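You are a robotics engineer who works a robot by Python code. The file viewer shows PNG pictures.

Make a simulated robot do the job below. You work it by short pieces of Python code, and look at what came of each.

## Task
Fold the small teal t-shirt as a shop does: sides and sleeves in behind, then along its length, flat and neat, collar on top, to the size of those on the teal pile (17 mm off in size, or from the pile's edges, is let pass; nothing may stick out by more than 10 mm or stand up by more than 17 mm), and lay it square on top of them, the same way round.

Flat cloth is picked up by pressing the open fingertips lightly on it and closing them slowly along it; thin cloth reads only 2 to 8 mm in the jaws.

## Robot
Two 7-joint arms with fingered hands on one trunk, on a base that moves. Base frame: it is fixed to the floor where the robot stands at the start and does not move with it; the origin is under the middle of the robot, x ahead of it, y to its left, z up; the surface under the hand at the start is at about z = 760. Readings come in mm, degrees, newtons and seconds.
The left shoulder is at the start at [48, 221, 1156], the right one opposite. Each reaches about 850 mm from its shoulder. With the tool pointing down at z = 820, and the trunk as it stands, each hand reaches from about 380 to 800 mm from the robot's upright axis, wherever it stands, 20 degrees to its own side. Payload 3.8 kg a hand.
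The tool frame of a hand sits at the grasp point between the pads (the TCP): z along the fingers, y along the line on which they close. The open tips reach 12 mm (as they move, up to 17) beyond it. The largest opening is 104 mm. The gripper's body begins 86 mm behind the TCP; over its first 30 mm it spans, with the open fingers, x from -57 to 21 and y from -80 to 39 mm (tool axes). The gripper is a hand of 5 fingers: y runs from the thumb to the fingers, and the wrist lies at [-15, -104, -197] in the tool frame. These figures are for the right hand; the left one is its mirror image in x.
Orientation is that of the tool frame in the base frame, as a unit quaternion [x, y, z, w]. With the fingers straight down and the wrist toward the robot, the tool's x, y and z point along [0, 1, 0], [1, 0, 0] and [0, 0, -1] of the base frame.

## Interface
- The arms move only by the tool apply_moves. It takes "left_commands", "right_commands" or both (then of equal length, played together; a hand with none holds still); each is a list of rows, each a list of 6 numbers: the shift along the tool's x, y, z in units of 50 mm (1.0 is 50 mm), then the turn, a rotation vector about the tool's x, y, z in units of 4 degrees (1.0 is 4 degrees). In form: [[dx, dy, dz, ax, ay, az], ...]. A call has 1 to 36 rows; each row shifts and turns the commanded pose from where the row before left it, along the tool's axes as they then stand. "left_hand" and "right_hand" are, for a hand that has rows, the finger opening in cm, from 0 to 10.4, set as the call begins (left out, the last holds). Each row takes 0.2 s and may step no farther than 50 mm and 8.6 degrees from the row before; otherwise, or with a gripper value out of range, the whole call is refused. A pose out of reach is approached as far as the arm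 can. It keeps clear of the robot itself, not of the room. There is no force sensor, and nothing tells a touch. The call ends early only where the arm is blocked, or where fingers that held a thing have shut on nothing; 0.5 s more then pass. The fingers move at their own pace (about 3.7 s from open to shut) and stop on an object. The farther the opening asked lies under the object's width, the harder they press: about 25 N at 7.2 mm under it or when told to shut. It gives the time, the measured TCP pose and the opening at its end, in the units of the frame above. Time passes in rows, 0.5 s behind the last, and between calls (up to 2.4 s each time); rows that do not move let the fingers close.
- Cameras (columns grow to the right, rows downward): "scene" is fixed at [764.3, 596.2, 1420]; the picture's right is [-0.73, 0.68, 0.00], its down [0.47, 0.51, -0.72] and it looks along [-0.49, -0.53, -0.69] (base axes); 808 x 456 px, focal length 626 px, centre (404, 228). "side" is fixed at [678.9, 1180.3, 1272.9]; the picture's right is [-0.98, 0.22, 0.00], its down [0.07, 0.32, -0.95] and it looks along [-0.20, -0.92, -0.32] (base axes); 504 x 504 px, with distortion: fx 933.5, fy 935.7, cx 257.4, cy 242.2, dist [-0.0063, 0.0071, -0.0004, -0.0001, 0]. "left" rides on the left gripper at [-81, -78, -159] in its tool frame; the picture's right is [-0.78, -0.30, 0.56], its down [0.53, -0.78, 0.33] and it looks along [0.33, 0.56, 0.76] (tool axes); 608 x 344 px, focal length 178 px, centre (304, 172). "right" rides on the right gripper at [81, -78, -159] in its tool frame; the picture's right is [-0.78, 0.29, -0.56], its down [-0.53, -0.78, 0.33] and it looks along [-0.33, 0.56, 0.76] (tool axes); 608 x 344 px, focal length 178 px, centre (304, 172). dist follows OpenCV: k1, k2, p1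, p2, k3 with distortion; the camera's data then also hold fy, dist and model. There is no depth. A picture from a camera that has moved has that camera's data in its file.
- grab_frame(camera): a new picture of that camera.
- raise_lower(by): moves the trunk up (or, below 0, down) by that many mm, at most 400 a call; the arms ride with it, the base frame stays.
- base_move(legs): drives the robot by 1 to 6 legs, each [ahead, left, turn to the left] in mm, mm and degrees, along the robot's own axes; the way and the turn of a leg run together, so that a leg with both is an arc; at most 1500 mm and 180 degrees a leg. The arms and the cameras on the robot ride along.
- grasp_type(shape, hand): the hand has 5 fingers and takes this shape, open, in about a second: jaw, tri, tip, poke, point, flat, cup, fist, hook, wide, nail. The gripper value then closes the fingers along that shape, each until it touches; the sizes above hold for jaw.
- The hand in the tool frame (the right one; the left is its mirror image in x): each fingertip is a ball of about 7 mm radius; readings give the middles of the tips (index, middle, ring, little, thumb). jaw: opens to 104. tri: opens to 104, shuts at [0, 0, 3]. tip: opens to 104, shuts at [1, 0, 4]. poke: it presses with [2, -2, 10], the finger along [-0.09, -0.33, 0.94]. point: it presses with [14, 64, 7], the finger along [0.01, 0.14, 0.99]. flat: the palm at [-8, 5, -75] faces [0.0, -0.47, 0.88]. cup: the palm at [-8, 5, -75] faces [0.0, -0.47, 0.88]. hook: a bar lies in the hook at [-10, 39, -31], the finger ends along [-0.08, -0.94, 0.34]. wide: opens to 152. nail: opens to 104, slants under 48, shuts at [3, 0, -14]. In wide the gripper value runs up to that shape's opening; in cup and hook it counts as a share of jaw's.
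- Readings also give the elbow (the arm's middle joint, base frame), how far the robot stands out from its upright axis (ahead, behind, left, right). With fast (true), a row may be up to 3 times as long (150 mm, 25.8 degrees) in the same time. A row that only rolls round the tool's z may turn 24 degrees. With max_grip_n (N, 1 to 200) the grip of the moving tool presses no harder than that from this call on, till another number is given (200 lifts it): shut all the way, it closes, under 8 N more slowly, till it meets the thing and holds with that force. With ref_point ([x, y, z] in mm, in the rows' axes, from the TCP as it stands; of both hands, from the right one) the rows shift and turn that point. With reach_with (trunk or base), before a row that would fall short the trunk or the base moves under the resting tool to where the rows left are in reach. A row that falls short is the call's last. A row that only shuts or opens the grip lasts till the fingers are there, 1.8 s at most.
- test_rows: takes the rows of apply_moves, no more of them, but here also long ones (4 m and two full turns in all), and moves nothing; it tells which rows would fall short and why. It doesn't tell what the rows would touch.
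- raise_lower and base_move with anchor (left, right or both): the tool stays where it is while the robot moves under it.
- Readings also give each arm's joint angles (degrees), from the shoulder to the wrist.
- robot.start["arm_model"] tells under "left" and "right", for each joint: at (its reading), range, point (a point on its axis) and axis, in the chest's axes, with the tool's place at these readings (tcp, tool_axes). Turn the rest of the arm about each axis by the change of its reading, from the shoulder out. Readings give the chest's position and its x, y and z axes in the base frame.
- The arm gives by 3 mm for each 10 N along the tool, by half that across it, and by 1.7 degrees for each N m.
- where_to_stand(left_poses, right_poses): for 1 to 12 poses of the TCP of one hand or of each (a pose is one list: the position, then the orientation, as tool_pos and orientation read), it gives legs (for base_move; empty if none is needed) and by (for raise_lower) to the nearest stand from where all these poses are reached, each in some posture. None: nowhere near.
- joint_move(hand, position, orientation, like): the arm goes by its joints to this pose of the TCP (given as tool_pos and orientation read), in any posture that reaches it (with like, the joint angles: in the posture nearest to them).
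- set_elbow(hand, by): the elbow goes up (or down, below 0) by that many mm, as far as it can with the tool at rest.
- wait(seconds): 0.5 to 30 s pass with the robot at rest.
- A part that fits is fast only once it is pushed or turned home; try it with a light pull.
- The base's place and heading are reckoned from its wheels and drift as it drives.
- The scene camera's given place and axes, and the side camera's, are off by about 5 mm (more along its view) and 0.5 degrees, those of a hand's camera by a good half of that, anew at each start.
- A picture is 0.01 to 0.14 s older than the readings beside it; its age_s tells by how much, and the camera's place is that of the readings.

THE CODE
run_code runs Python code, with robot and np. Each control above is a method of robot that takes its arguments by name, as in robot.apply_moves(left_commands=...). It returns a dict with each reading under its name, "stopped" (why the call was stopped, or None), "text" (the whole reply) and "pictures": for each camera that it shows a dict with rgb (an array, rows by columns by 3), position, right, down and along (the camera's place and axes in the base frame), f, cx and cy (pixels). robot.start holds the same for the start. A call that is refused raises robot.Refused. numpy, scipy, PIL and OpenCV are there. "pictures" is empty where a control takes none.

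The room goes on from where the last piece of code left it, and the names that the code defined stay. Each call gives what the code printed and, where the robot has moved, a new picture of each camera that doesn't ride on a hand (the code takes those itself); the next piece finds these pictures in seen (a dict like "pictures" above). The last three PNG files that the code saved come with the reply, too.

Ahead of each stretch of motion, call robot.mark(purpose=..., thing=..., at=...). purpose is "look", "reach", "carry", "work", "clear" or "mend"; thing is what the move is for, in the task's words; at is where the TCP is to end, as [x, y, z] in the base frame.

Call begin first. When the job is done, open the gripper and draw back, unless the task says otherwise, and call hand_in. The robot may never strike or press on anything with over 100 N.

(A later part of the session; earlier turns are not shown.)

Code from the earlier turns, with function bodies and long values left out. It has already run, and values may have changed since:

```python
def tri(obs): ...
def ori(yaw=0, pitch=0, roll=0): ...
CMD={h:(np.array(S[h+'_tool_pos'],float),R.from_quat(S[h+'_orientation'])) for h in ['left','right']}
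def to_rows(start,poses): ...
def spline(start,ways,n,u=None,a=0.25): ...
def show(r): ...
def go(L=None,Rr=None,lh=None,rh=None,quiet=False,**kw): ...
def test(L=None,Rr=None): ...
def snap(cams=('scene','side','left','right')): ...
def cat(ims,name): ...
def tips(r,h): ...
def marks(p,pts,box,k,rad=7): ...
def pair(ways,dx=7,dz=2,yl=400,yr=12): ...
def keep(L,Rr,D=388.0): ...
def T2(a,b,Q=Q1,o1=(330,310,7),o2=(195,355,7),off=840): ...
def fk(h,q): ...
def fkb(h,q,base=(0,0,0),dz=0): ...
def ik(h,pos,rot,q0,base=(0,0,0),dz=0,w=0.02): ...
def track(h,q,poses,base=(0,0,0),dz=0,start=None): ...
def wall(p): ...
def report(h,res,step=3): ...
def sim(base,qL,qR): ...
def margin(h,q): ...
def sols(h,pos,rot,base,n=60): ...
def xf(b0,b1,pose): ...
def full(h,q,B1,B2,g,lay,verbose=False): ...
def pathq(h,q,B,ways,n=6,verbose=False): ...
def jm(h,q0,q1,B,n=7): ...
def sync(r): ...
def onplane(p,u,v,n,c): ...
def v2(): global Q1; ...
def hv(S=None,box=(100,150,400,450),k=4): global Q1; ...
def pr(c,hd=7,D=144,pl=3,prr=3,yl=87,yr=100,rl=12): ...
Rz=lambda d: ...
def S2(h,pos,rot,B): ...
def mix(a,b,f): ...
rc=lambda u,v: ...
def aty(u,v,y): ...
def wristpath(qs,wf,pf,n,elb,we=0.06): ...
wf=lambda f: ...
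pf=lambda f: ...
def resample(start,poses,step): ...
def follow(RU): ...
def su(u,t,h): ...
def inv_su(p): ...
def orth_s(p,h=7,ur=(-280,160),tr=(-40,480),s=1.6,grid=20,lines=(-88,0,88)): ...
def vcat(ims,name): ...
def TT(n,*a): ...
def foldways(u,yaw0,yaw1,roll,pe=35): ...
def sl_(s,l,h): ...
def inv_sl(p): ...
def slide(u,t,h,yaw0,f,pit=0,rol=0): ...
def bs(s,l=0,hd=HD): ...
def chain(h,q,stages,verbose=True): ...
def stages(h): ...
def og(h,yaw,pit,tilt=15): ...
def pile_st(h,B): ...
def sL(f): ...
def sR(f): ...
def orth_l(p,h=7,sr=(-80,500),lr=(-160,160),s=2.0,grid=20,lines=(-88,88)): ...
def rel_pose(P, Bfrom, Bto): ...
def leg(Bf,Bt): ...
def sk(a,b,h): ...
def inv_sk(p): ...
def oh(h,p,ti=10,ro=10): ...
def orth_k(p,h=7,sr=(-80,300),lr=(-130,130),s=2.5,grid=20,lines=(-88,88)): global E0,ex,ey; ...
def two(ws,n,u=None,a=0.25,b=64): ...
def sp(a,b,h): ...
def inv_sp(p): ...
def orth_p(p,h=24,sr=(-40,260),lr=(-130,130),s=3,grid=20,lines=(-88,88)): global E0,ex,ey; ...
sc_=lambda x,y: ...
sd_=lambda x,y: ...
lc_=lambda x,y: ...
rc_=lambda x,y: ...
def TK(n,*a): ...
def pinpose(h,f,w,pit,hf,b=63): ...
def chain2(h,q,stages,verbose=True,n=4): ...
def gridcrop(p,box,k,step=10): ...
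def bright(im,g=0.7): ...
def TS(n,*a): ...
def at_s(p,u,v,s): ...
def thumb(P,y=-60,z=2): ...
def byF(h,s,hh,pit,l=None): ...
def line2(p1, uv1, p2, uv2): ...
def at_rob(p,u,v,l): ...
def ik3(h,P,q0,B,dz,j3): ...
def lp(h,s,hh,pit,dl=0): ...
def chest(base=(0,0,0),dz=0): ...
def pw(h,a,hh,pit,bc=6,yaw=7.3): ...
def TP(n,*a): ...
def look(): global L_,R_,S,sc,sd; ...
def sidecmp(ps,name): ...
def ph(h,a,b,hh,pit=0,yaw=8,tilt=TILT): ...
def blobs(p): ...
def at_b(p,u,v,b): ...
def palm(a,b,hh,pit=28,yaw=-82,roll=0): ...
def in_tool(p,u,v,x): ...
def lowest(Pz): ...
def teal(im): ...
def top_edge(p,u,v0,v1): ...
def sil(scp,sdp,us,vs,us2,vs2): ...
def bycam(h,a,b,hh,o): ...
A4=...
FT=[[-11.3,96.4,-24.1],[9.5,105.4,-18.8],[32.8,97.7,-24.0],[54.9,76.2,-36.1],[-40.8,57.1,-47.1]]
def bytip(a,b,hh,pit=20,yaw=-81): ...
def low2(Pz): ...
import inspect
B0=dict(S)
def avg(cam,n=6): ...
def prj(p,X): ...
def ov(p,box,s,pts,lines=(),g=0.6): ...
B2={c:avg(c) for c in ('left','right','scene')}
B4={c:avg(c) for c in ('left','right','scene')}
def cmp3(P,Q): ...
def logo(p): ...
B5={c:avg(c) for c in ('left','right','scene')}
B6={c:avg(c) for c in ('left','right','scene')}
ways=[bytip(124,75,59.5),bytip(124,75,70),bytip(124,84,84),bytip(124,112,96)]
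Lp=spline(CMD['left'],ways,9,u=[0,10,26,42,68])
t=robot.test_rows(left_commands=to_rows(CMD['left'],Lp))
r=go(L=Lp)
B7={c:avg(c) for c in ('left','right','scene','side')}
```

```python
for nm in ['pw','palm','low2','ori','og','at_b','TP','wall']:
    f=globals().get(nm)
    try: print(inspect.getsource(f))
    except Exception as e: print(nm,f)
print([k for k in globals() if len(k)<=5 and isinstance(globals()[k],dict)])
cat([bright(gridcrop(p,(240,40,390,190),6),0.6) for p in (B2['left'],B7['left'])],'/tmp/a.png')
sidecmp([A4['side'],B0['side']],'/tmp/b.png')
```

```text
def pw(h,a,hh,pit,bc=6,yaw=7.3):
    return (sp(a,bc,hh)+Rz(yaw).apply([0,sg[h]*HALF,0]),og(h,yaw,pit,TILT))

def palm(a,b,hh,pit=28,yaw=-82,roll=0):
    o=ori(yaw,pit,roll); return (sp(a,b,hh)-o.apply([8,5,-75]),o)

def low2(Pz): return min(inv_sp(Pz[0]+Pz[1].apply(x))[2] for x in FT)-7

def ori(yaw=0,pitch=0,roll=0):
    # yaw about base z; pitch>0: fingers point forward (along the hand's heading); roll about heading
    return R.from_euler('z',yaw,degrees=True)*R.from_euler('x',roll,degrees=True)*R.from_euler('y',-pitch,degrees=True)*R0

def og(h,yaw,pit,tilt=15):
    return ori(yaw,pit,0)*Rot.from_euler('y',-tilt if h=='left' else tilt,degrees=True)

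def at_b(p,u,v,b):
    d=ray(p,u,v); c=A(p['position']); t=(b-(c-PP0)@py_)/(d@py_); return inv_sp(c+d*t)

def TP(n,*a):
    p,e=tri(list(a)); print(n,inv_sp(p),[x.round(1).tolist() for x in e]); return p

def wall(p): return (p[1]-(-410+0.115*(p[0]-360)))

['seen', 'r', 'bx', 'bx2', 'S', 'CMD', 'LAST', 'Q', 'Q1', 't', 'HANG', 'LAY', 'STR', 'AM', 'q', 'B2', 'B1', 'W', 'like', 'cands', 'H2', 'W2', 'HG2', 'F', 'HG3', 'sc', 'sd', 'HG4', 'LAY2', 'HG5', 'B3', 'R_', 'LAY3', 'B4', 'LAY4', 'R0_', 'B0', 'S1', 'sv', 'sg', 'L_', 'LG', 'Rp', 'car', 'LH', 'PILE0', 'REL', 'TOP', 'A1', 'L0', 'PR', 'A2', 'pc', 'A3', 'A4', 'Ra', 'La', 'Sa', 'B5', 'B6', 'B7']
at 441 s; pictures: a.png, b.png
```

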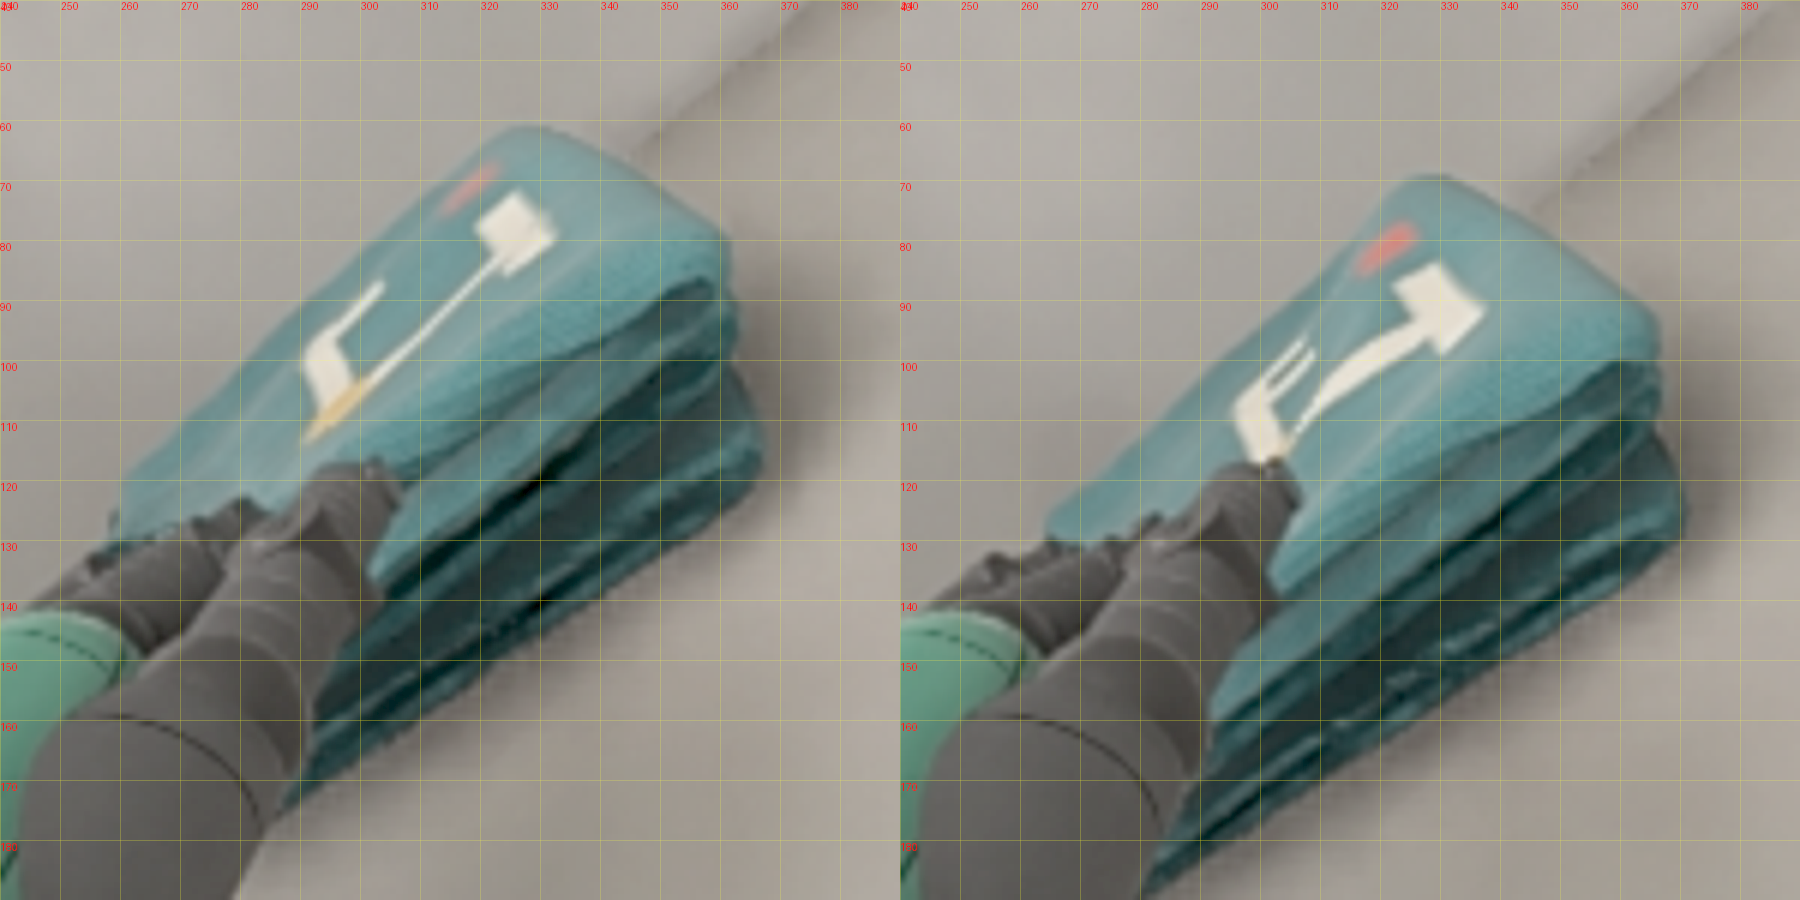

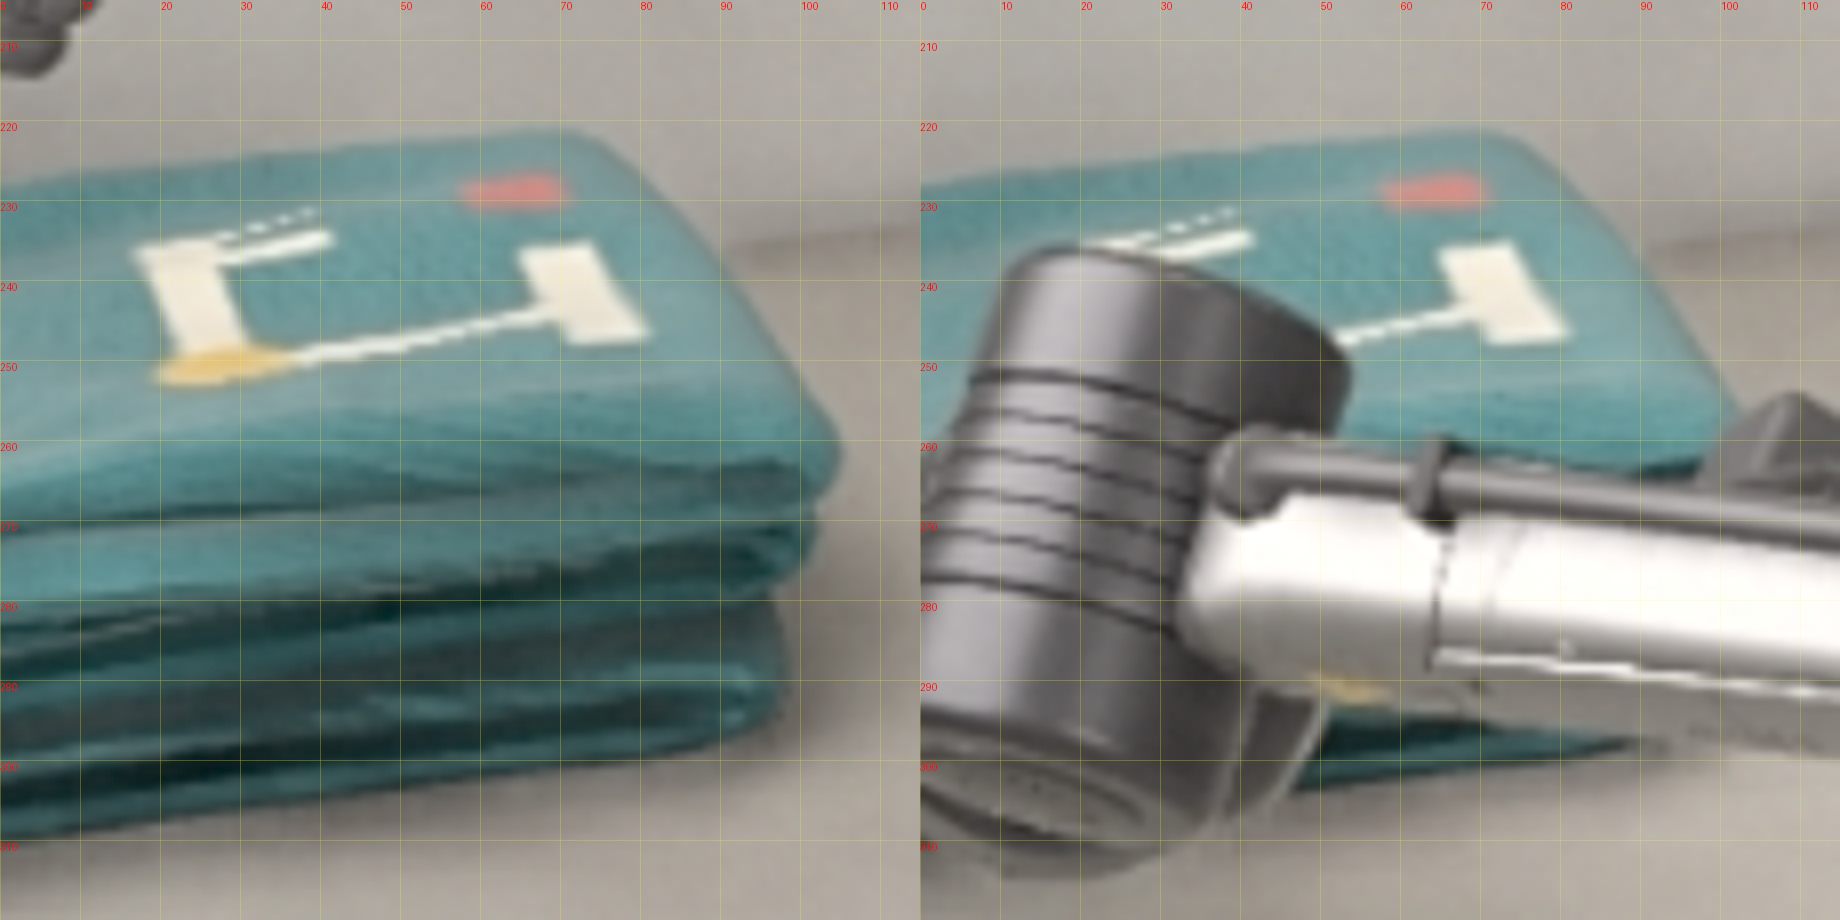

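```python
def teal(p):
    im=p['rgb'].astype(float); return (im[...,1]+im[...,2])/2-im[...,0]
def sil(p,us,v0,v1,b,thr=14):
    T=teal(p); out=[]
    for u in us:
        col=T[v0:v1,u]; k=np.argmax(col>thr)
        if k==0: continue
        v=v0+k-1+(thr-col[k-1])/(col[k]-col[k-1]); out.append(at_b(p,u,v,b))
    return np.array(out)
for nm,q in (('B0',B0),('B2',B2),('B7',B7)):
    s=sil(q['left'],range(264,340,4),30,135,-70)
    print(nm,inv_sp(q['left']['position']),[(int(a),float(h)) for a,_,h in s])
# white long bar: centre line in the left camera, b from the right camera
def bar(q):
    out=[]
    Lc,Rc=q['left'],q['right']
    im=Rc['rgb'].astype(float); import scipy.ndimage as ndi
    w=np.clip(im[...,0]-110,0,None); wl=np.clip(Lc['rgb'][...,0].astype(float)-110,0,None)
    for a in range(48,86,6):
        bs=np.arange(5,42,0.25); uv=np.array([prj(Rc,sp(a,b,61))[0] for b in bs]); val=ndi.map_coordinates(w,[uv[:,1],uv[:,0]],order=1)
        b=(val*bs).sum()/val.sum()
        hs=np.arange(50,76,0.25); uv=np.array([prj(Lc,sp(a,b,h))[0] for h in hs]); val=ndi.map_coordinates(wl,[uv[:,1],uv[:,0]],order=1)
        val=np.clip(val-0.6*val.max(),0,None); out.append((a,round(b,1),round((val*hs).sum()/val.sum(),1)))
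    return out
print(bar(B2)); print(bar(B7))
```

```text
B0 [46.4, 335.7, 129.7] [(177, 63.2), (164, 63.8), (151, 64.1), (139, 64.2), (126, 65.4), (114, 66.2), (102, 66.6), (92, 66.3), (81, 66.2), (70, 66.5), (60, 65.9), (50, 66.3), (41, 65.4), (36, 58.0), (28, 56.4), (14, 63.3), (6, 60.2), (0, 55.7), (-5, 50.4)]
B2 [32.0, 330.8, 146.0] [(178, 64.2), (165, 64.1), (152, 65.1), (140, 64.6), (127, 65.7), (114, 66.8), (103, 66.9), (91, 66.9), (80, 67.0), (69, 67.1), (59, 66.9), (49, 66.6), (39, 65.8), (37, 55.3), (20, 64.8), (11, 63.7), (5, 59.4), (0, 53.4), (-4, 46.1)]
B7 [29.6, 331.9, 164.1] [(196, 63.8), (180, 65.5), (169, 64.2), (155, 64.8), (143, 64.5), (130, 65.3), (117, 65.8), (105, 66.4), (94, 66.2), (83, 66.3), (72, 66.0), (61, 66.2), (49, 67.3), (39, 67.3), (27, 70.3), (17, 70.2), (10, 66.0), (5, 59.3), (0, 51.1)]
[(48, np.float64(19.4), np.float64(58.8)), (54, np.float64(19.5), np.float64(58.3)), (60, np.float64(19.2), np.float64(57.7)), (66, np.float64(19.4), np.float64(70.7)), (72, np.float64(19.4), np.float64(68.6)), (78, np.float64(19.4), np.float64(61.6)), (84, np.float64(19.6), np.float64(69.3))]
[(48, np.float64(23.9), np.float64(61.9)), (54, np.float64(24.5), np.float64(63.0)), (60, np.float64(24.8), np.float64(63.4)), (66, np.float64(25.2), np.float64(63.6)), (72, np.float64(25.5), np.float64(64.9)), (78, np.float64(26.0), np.float64(68.1)), (84, np.float64(26.3), np.float64(73.1))]
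at 441 s; pictures: none, as the robot has not moved
```

```python
def bt(a,b,hh,pit=24,yaw=-81,roll=0):
    o=ori(yaw,pit,roll); return (sp(a,b,hh)-o.apply(FT[1]),o)
Ft=np.array(r['left_fingertips']); print(np.round(Ft,1))
for roll in (0,5,-5):
    p=bt(37,-77,60.5,24,-81,roll); print(roll,[inv_sp(p[0]+p[1].apply(f)) for f in Ft],inv_sp(p[0]+p[1].apply([8,5,-75])),inv_sp(p[0]+p[1].apply([15,-104,-197])),inv_sp(p[0]+p[1].apply([-81,-78,-159])))
print([inv_sp(p) for p in tips(r,'right')])
```

```text
[[-10.7  94.4 -20.5]
 [ 11.2 105.7 -19.7]
 [ 32.   97.9 -23.6]
 [ 53.7  73.4 -33.1]
 [-41.1  56.8 -47.5]]
0 [[16.6, -66.6, 57.6], [38.7, -76.9, 61.4], [59.3, -67.8, 61.8], [80.6, -41.2, 60.5], [-14.6, -21.8, 67.0]] [33.5, 37.5, 71.0] [37.9, 186.8, 138.1] [-57.4, 146.0, 114.0]
5 [[16.9, -66.6, 55.8], [38.6, -76.9, 61.6], [59.1, -67.8, 63.8], [80.4, -41.2, 64.4], [-14.9, -21.8, 62.5]] [32.6, 37.5, 70.8] [31.1, 186.7, 138.3] [-61.7, 145.9, 105.9]
-5 [[16.4, -66.6, 59.4], [38.8, -76.9, 61.3], [59.4, -67.8, 59.9], [80.4, -41.2, 56.7], [-13.8, -21.8, 71.3]] [34.4, 37.6, 71.1] [44.6, 187.0, 137.3] [-52.4, 146.0, 121.7]
[[153.5, -32.5, 221.8], [155.1, -48.7, 215.6], [154.8, -66.6, 214.9], [155.0, -82.4, 223.8], [68.2, -38.0, 213.8]]
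at 441 s; pictures: none, as the robot has not moved
```

```python
ways=[bt(85,30,102,22),bt(43,-64,94),bt(38,-77,76),bt(38,-77,62.5),bt(34.5,-77,61.5)]
Lp=spline(CMD['left'],ways,15,u=[0,46,98,122,152,172])
for p in Lp: print(inv_sp(p[0]+p[1].apply(FT[1])),end=' ')
t=robot.test_rows(left_commands=to_rows(CMD['left'],Lp)); print(t['text'][:300])
assert 'every row is in reach' in t['text']
robot.mark(purpose='work',thing="small teal t-shirt: pat the raised corner flat",at=[float(x) for x in Lp[-1][0]])
r=go(L=Lp)
print([inv_sp(p) for p in tips(r,'left')])
B8={c:avg(c) for c in ('left','right','scene','side')}
for q in (B2,B7,B8): print(logo(q['right']))
cmp3(B7,B8)
sidecmp([A4['side'],B8['side']],'/tmp/a.png')
```

```text
[121.5, 106.8, 96.7] [114.4, 92.3, 98.4] [104.1, 70.8, 100.1] [92.5, 46.1, 101.4] [80.6, 20.5, 102.2] [67.3, -9.0, 101.4] [54.4, -37.8, 99.0] [45.0, -59.4, 95.4] [40.3, -70.9, 88.2] [38.0, -77.0, 76.5] [38.0, -77.0, 68.4] [38.0, -77.0, 62.9] [37.1, -77.0, 61.8] [35.2, -77.0, 61.5] [34.5, -77.0, 61.5] every row is in reach
left fingertips at the last pose, as now bent (base frame): [[654.0, -239.0, 817.0], [677.0, -247.0, 821.0], [697.0, -234.0, 822.0], [714.0, -205.0, 820.0], [617.0, -200.0, 826.0]]
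left [ 652.7 -160.2  759.4] err [ 0.1  1.2 -1.1] rot [ 0.  -0.   0.2] w 0.0 j [65.5, 20.1, -67.8, 78.5, 88.0, -34.9, -39.0] elb [453.0, 285.9, 916.9]
right [ 747.  -198.6  978.5] err [ 0.  -0.5 -0.5] rot [ 0.1  0.2 -0.1] w 69.7 j [69.1, 16.8, -14.6, 82.8, 42.7, -91.8, 10.8] elb [386.9, -304.0, 947.9]
t 444.6 stopped None chest [142.3, 31.7, 1088.5] base [108.0, 33.5, -8.2]
[[13.7, -66.5, 62.6], [36.6, -75.7, 61.4], [57.2, -66.6, 61.8], [80.0, -39.9, 61.3], [-16.8, -20.8, 66.8]]
{'yellow': [96.4, 20.2], 'red': [35.6, -33.5]}
{'yellow': [97.1, 27.1], 'red': [38.6, -30.5]}
{'yellow': [96.2, 24.7], 'red': [100.0, 24.8]}
at 445 s; pictures: scene, side, b.png, c.png, a.png
```

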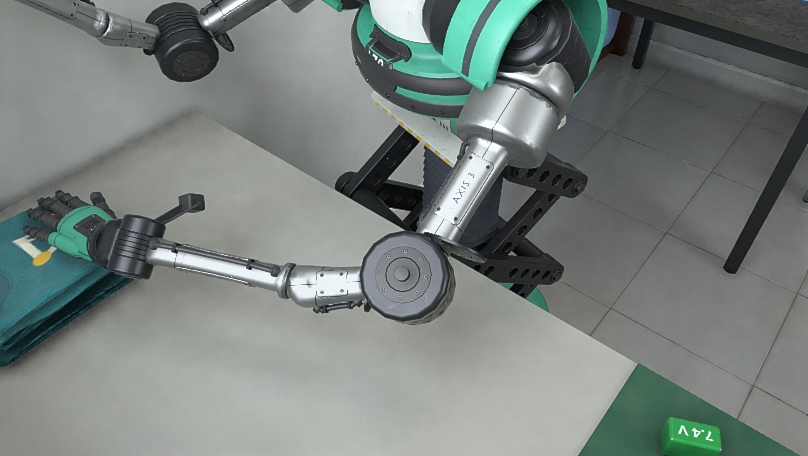

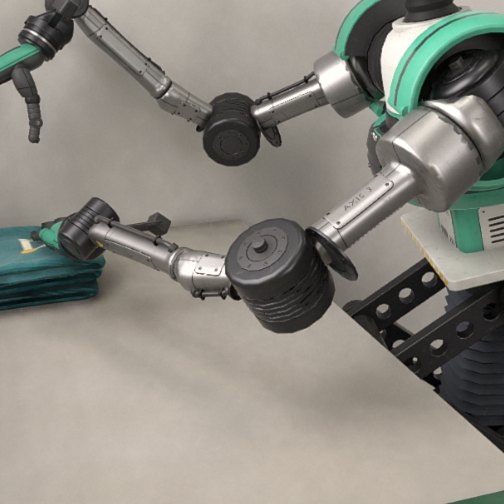

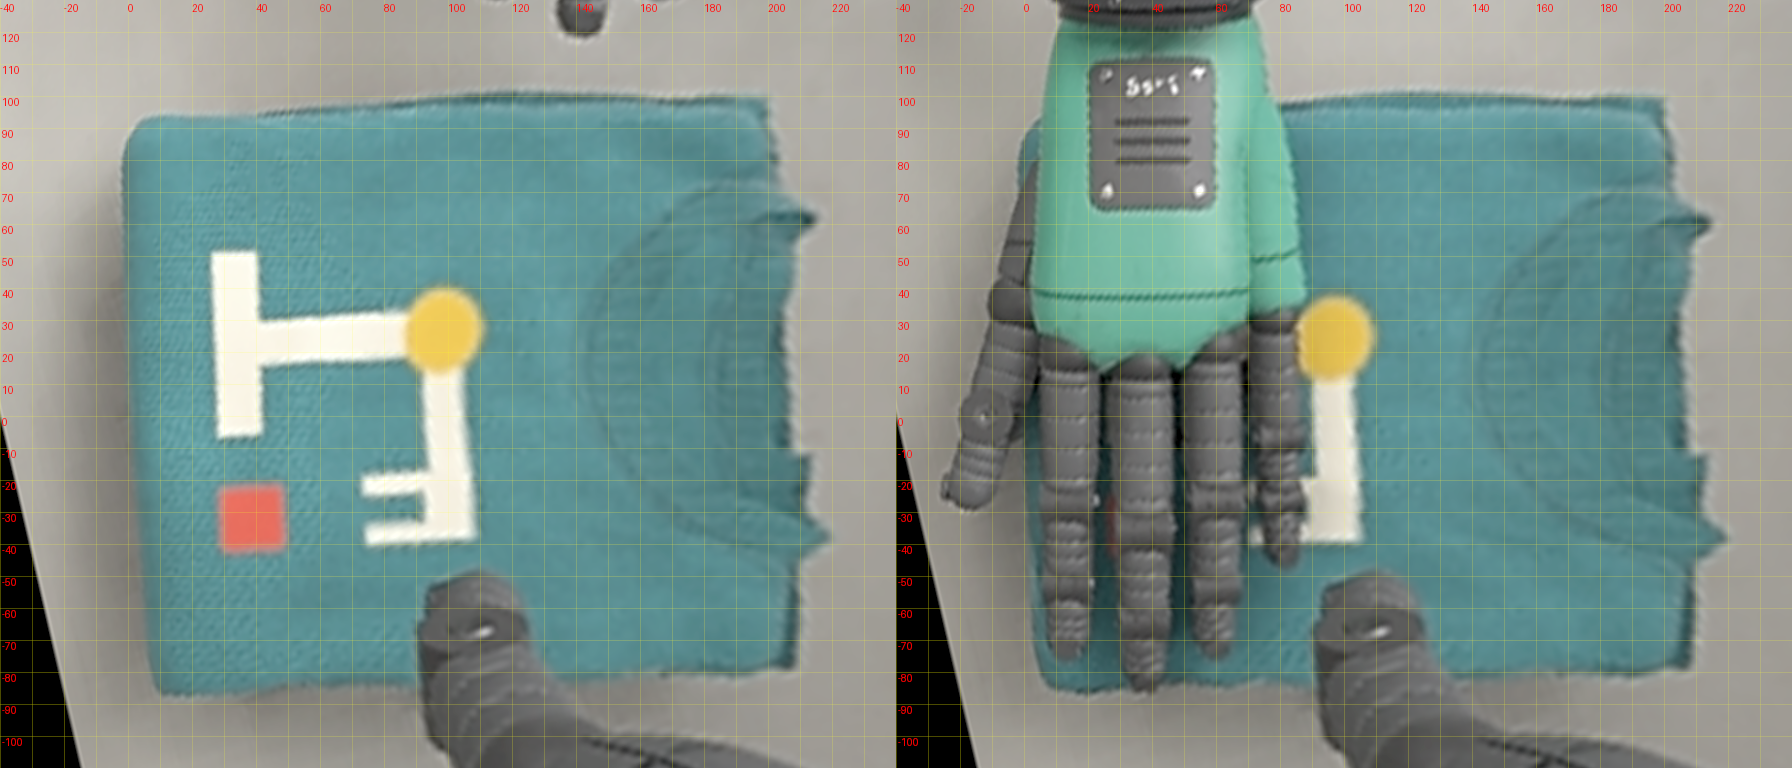

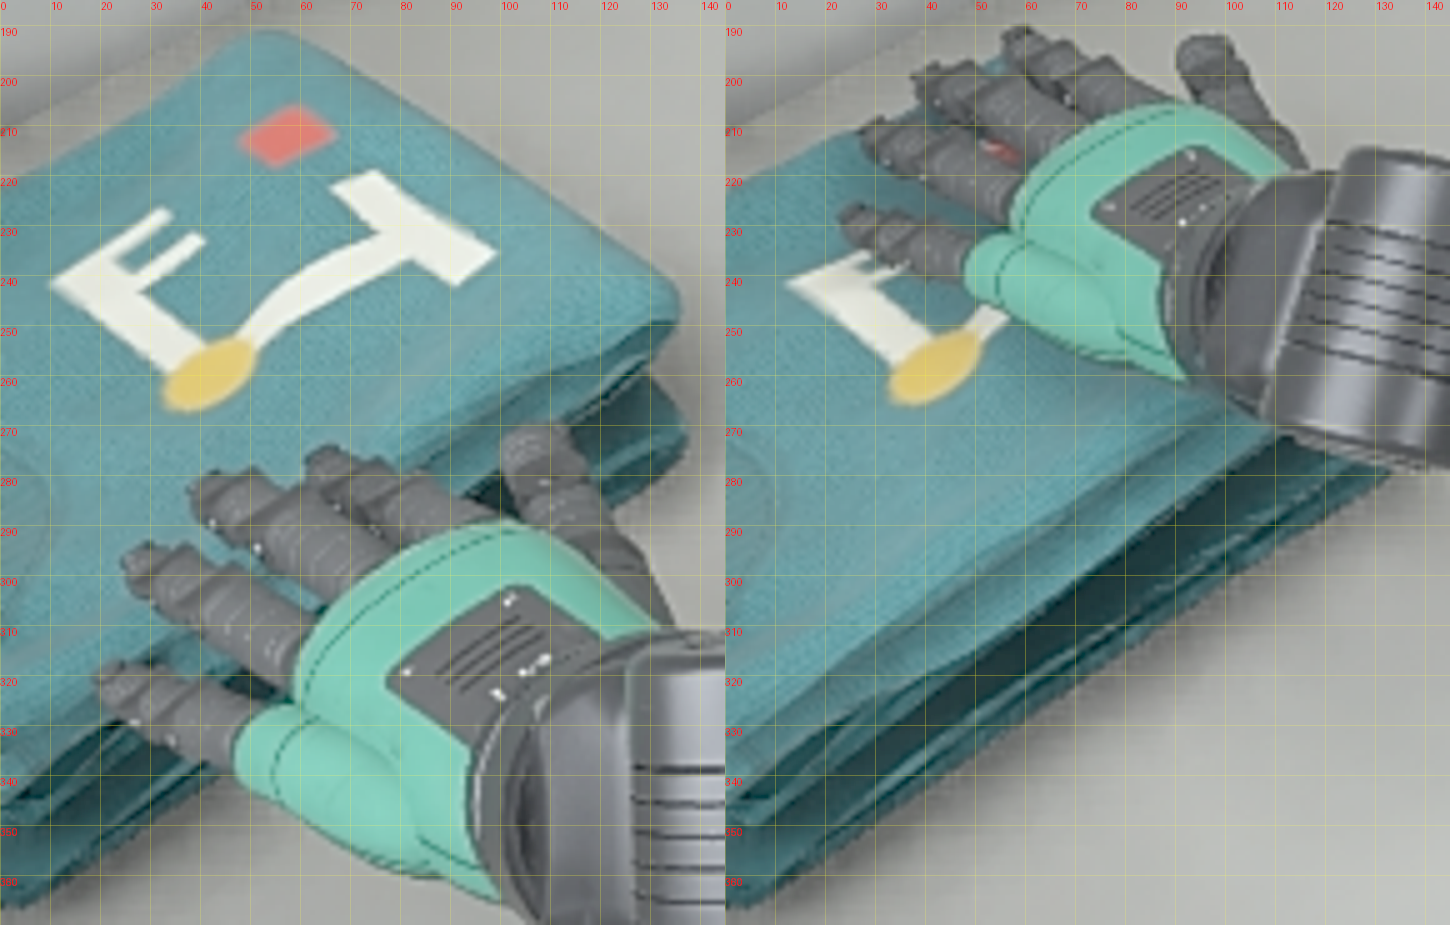

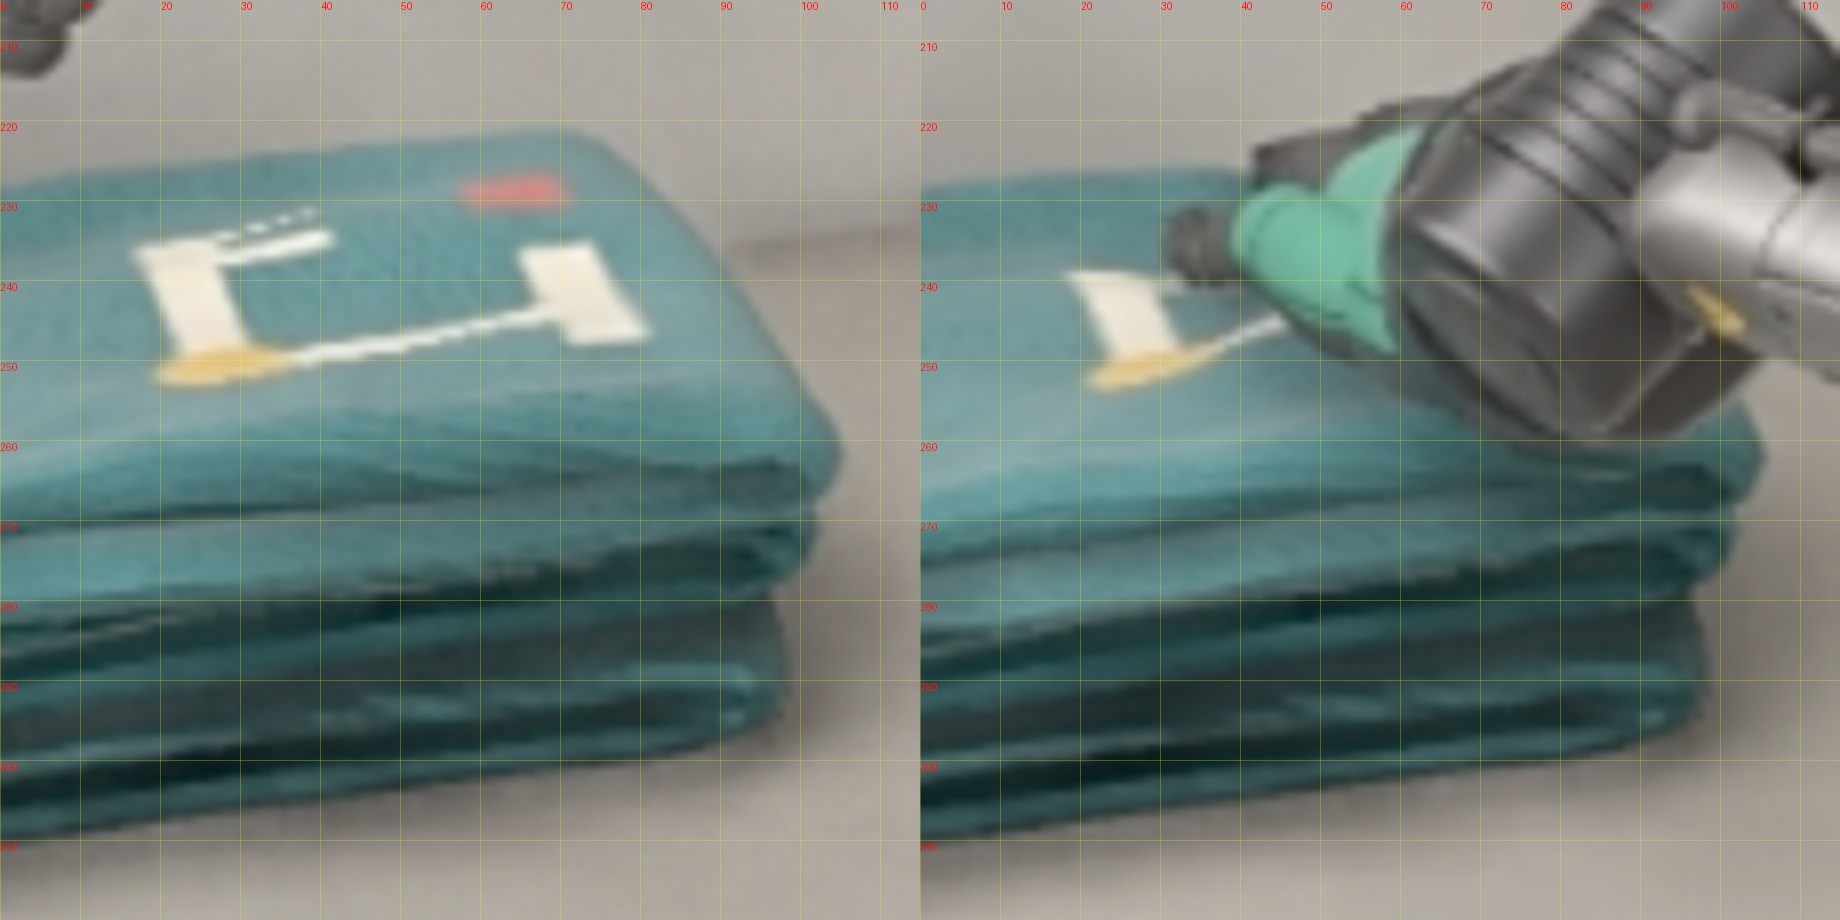

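```python
ways=[bt(34.5,-77,74),bt(38,-62,96),bt(58,20,112,22),bt(80,105,118,20)]
Lp=spline(CMD['left'],ways,11,u=[0,22,48,92,140])
t=robot.test_rows(left_commands=to_rows(CMD['left'],Lp)); print(t['text'][:100])
assert 'every row is in reach' in t['text']
robot.mark(purpose='clear',thing="small teal t-shirt",at=[float(x) for x in Lp[-1][0]])
r=go(L=Lp)
B9={c:avg(c) for c in ('left','right','scene','side')}
for q in (B2,B7,B9): print(logo(q['right']))
cmp3(B7,B9)
s=sil(B9['left'],range(260,340,3),30,150,-70); print(inv_sp(B9['left']['position']),[(int(a),float(h)) for a,_,h in s])
print(bar(B9))
```

```text
every row is in reach
left fingertips at the last pose, as now bent (base frame): [[672.0, -55.0, 88
left [671.2  30.2 823.4] err [-0.5  1.1  0.1] rot [ 0.3 -0.1  0.1] w 0.0 j [64.9, 48.0, -57.8, 95.2, 103.7, -48.9, -46.9] elb [416.9, 418.0, 961.9]
right [ 747.  -198.6  978.5] err [ 0.  -0.5 -0.5] rot [ 0.1  0.2 -0.1] w 69.7 j [69.0, 16.8, -14.6, 82.8, 42.7, -91.7, 10.8] elb [386.1, -303.9, 947.9]
t 447.6 stopped None chest [142.2, 31.7, 1088.8] base [108.0, 33.5, -8.2]
{'yellow': [96.4, 20.2], 'red': [35.6, -33.5]}
{'yellow': [97.1, 27.1], 'red': [38.6, -30.5]}
{'yellow': [95.6, 24.6], 'red': [36.3, -31.6]}
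[-14.4, 324.9, 186.9] [(103, 67.3), (93, 67.3), (84, 67.3), (75, 67.1), (66, 67.2), (58, 66.9), (50, 66.2), (43, 64.9), (35, 64.0), (26, 64.2), (18, 64.3), (11, 62.9), (6, 59.1), (3, 52.8), (1, 43.4), (0, 33.0), (0, 21.5), (0, 9.7), (0, -3.3)]
code241:23: RuntimeWarning: invalid value encountered in scalar divide
  val=np.clip(val-0.6*val.max(),0,None); out.append((a,round(b,1),round((val*hs).sum()/val.sum(),1)))
[(48, np.float64(22.4), np.float64(59.5)), (54, np.float64(22.5), np.float64(59.7)), (60, np.float64(22.5), np.float64(58.3)), (66, np.float64(22.8), np.float64(nan)), (72, np.float64(22.9), np.float64(nan)), (78, np.float64(23.3), np.float64(nan)), (84, np.float64(23.7), np.float64(nan))]
at 448 s; pictures: scene, side, a.png, b.png, c.png
```

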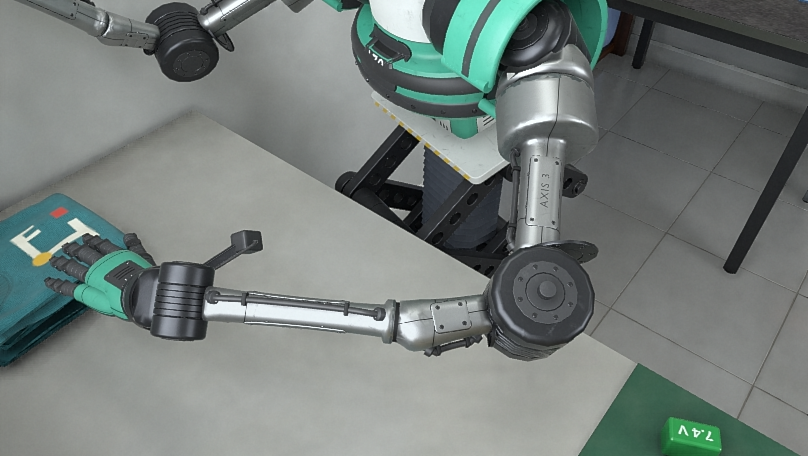

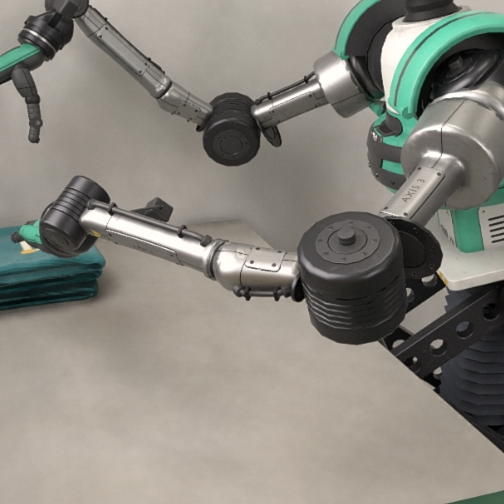

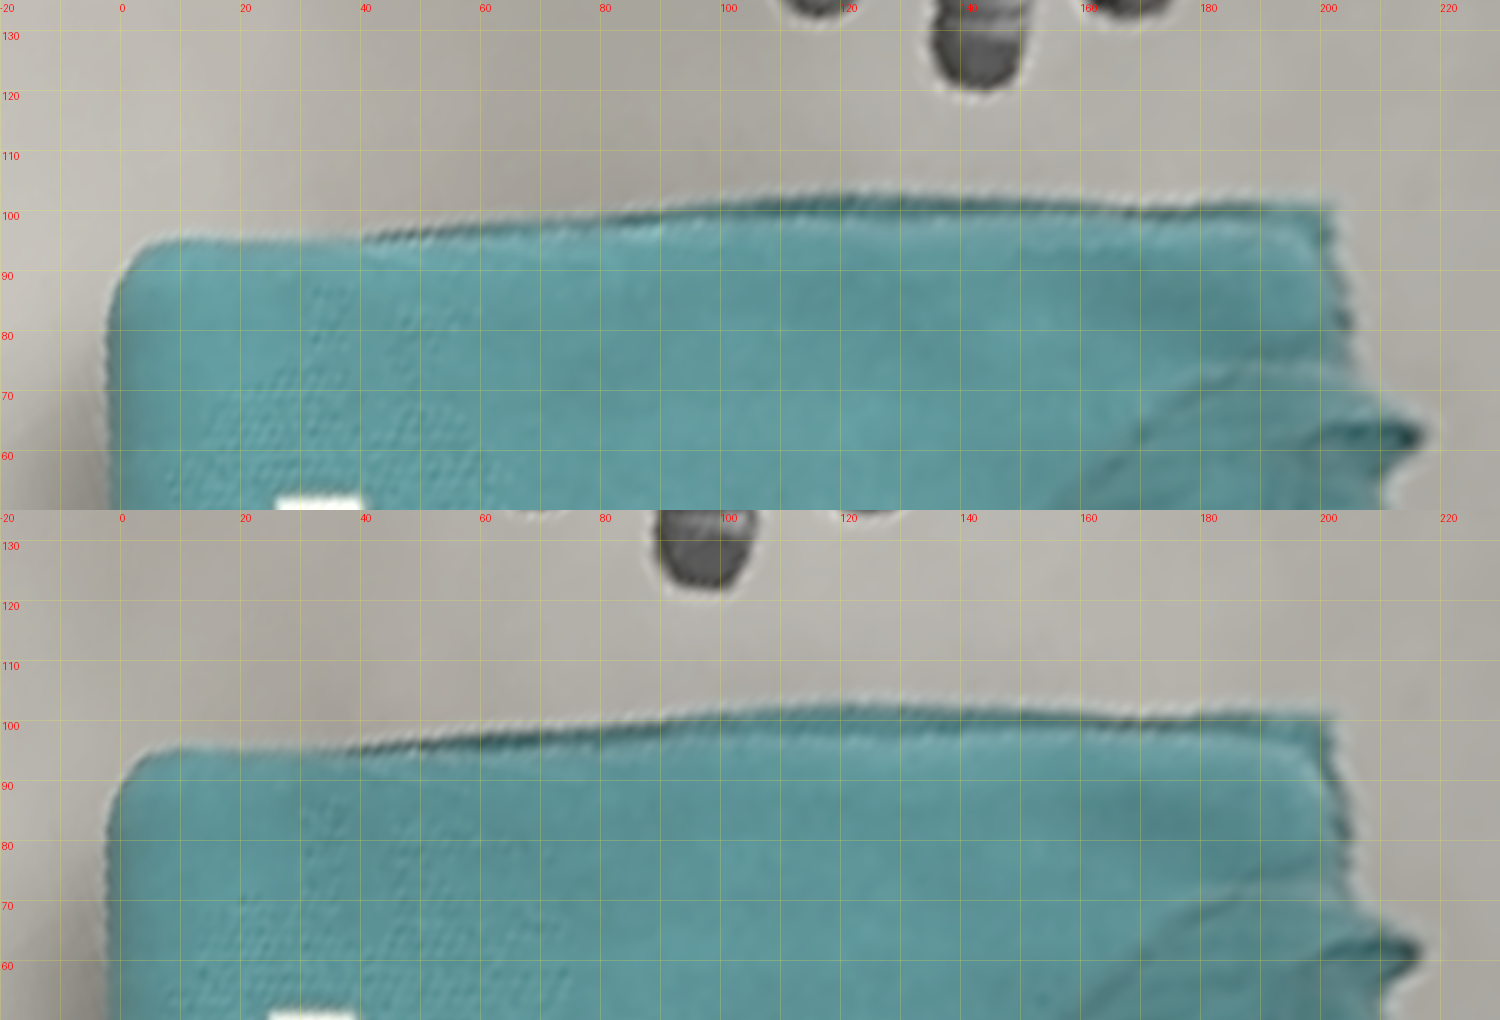

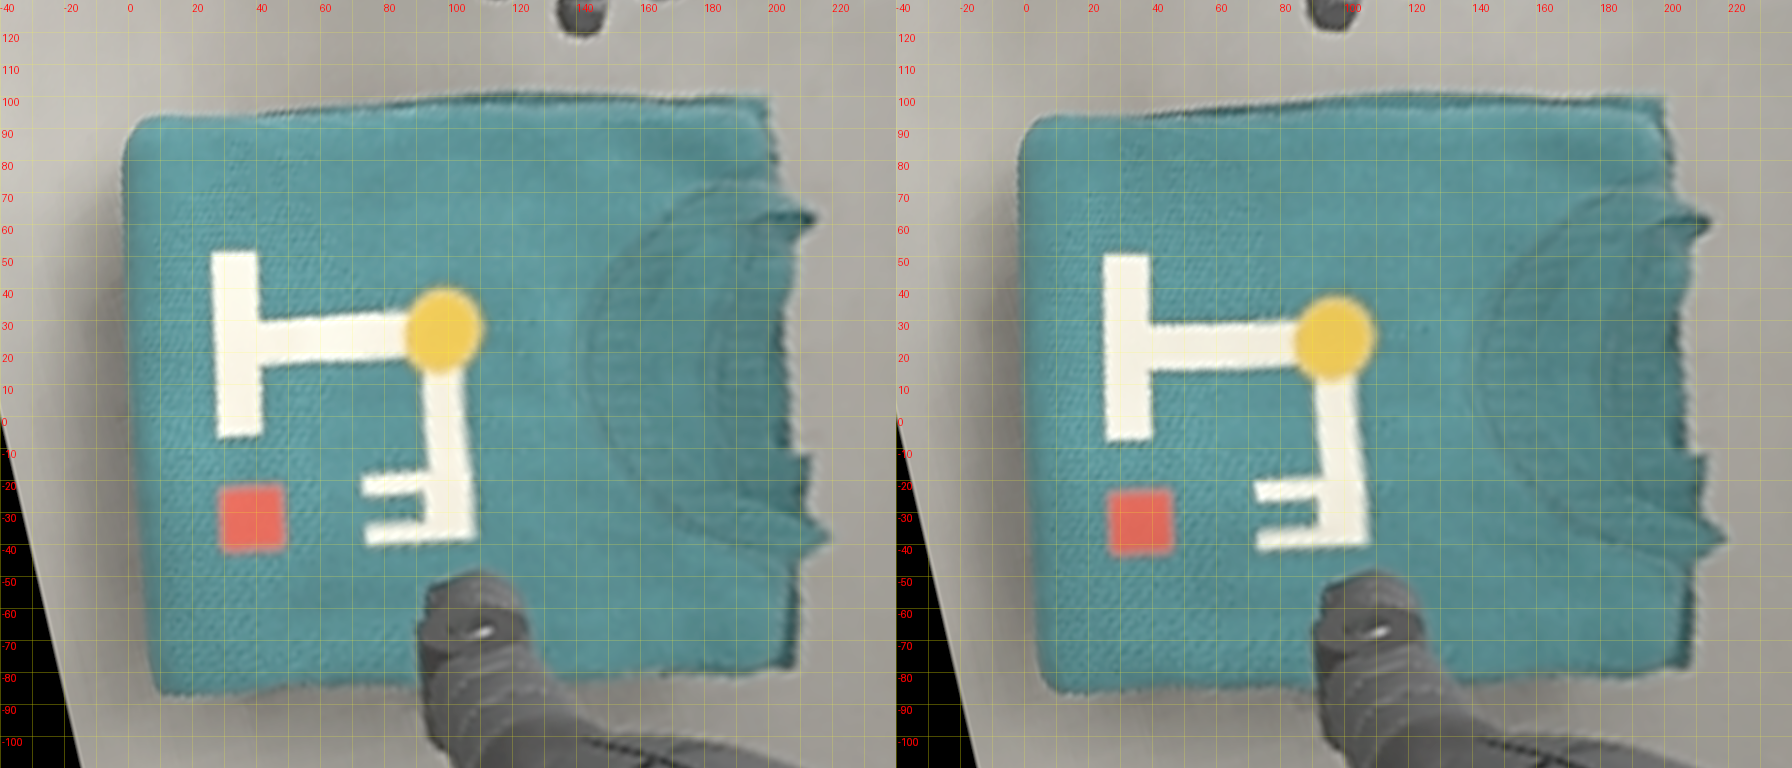

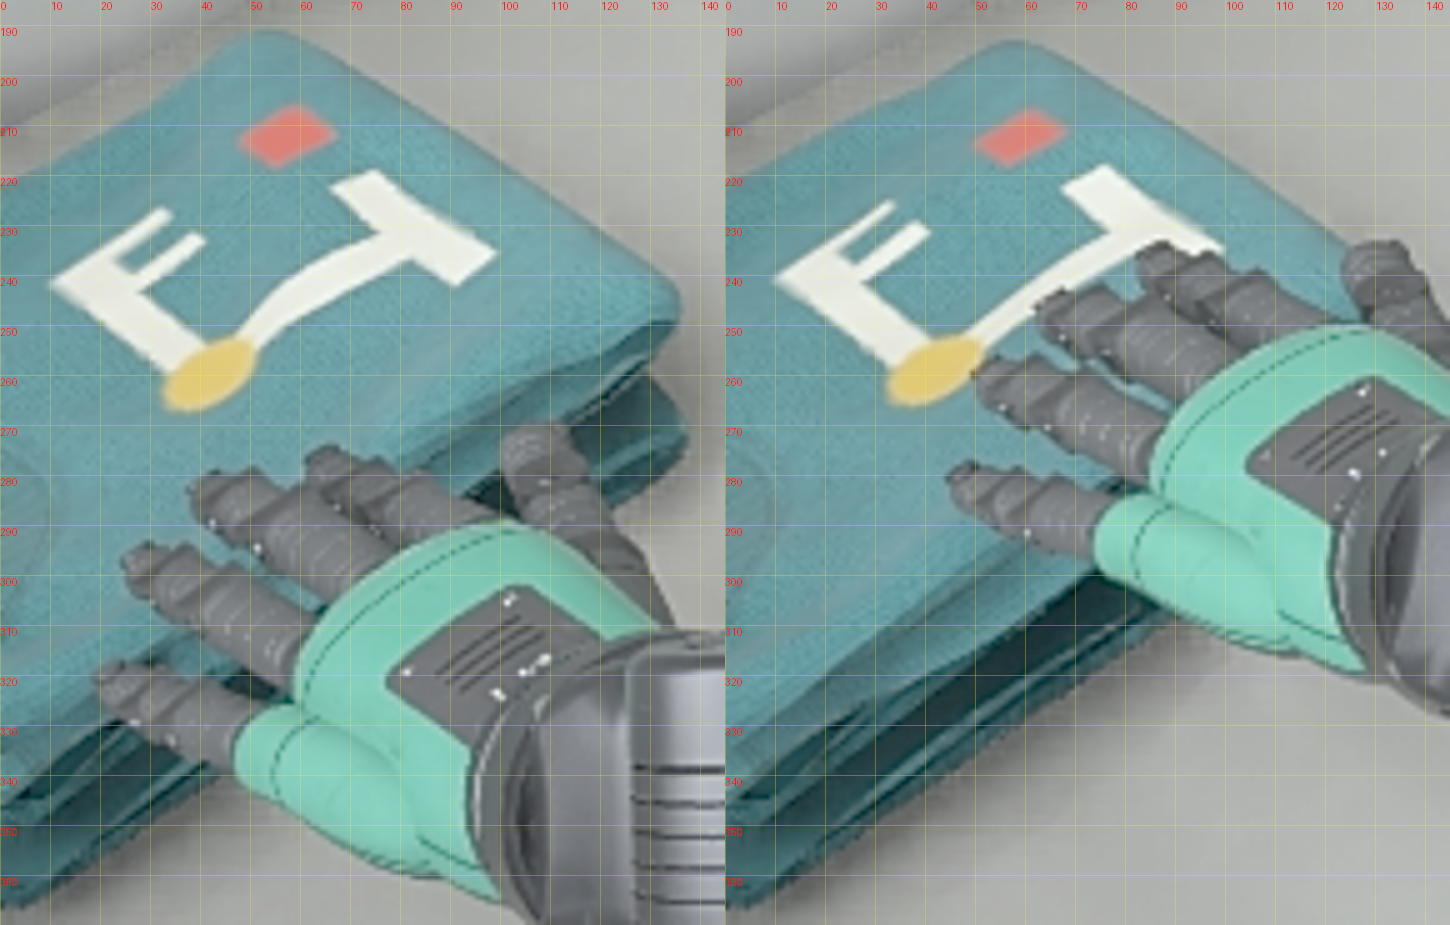

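```python
LF=ph('left',15,165,200,8,0)
print('left cam',inv_sp(LF[0]+LF[1].apply([-81,-78,-159])),LF[0])
Lp=spline(CMD['left'],[LF],16)
RF=(CMD['right'][0]+np.array([-65,30,25]),CMD['right'][1])
Rp_=spline(CMD['right'],[RF],16)
t=robot.test_rows(left_commands=to_rows(CMD['left'],Lp),right_commands=to_rows(CMD['right'],Rp_)); print(t['text'][:700])
print([k for k in r.keys()])
```

```text
left cam [-90.4, 145.4, 362.6] [622.89045937 -10.51817214 959.        ]
every row is in reach
left fingertips at the last pose, as now bent (base frame): [[715.0, -14.0, 1001.0], [725.0, 6.0, 989.0], [717.0, 27.0, 986.0], [692.0, 51.0, 986.0], [671.0, -37.0, 1022.0]]
right fingertips at the last pose, as now bent (base frame): [[722.0, -157.0, 1005.0], [726.0, -172.0, 1000.0], [728.0, -190.0, 999.0], [731.0, -206.0, 1007.0], [639.0, -174.0, 998.0]]
['stopped', 'text', 't', 'left_tool_pos', 'left_orientation', 'left_gripper_width', 'left_shape', 'left_fingertips', 'left_joint angles', 'left_elbow', 'right_tool_pos', 'right_orientation', 'right_gripper_width', 'right_shape', 'right_fingertips', 'right_joint angles', 'right_elbow', "left joints allow a turn about the tool's z of", 'trunk travel left (down, up)', 'robot x, y, heading', 'stands out', 'chest position', 'chest axes', 'pictures']
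at 448 s; pictures: scene, side
```

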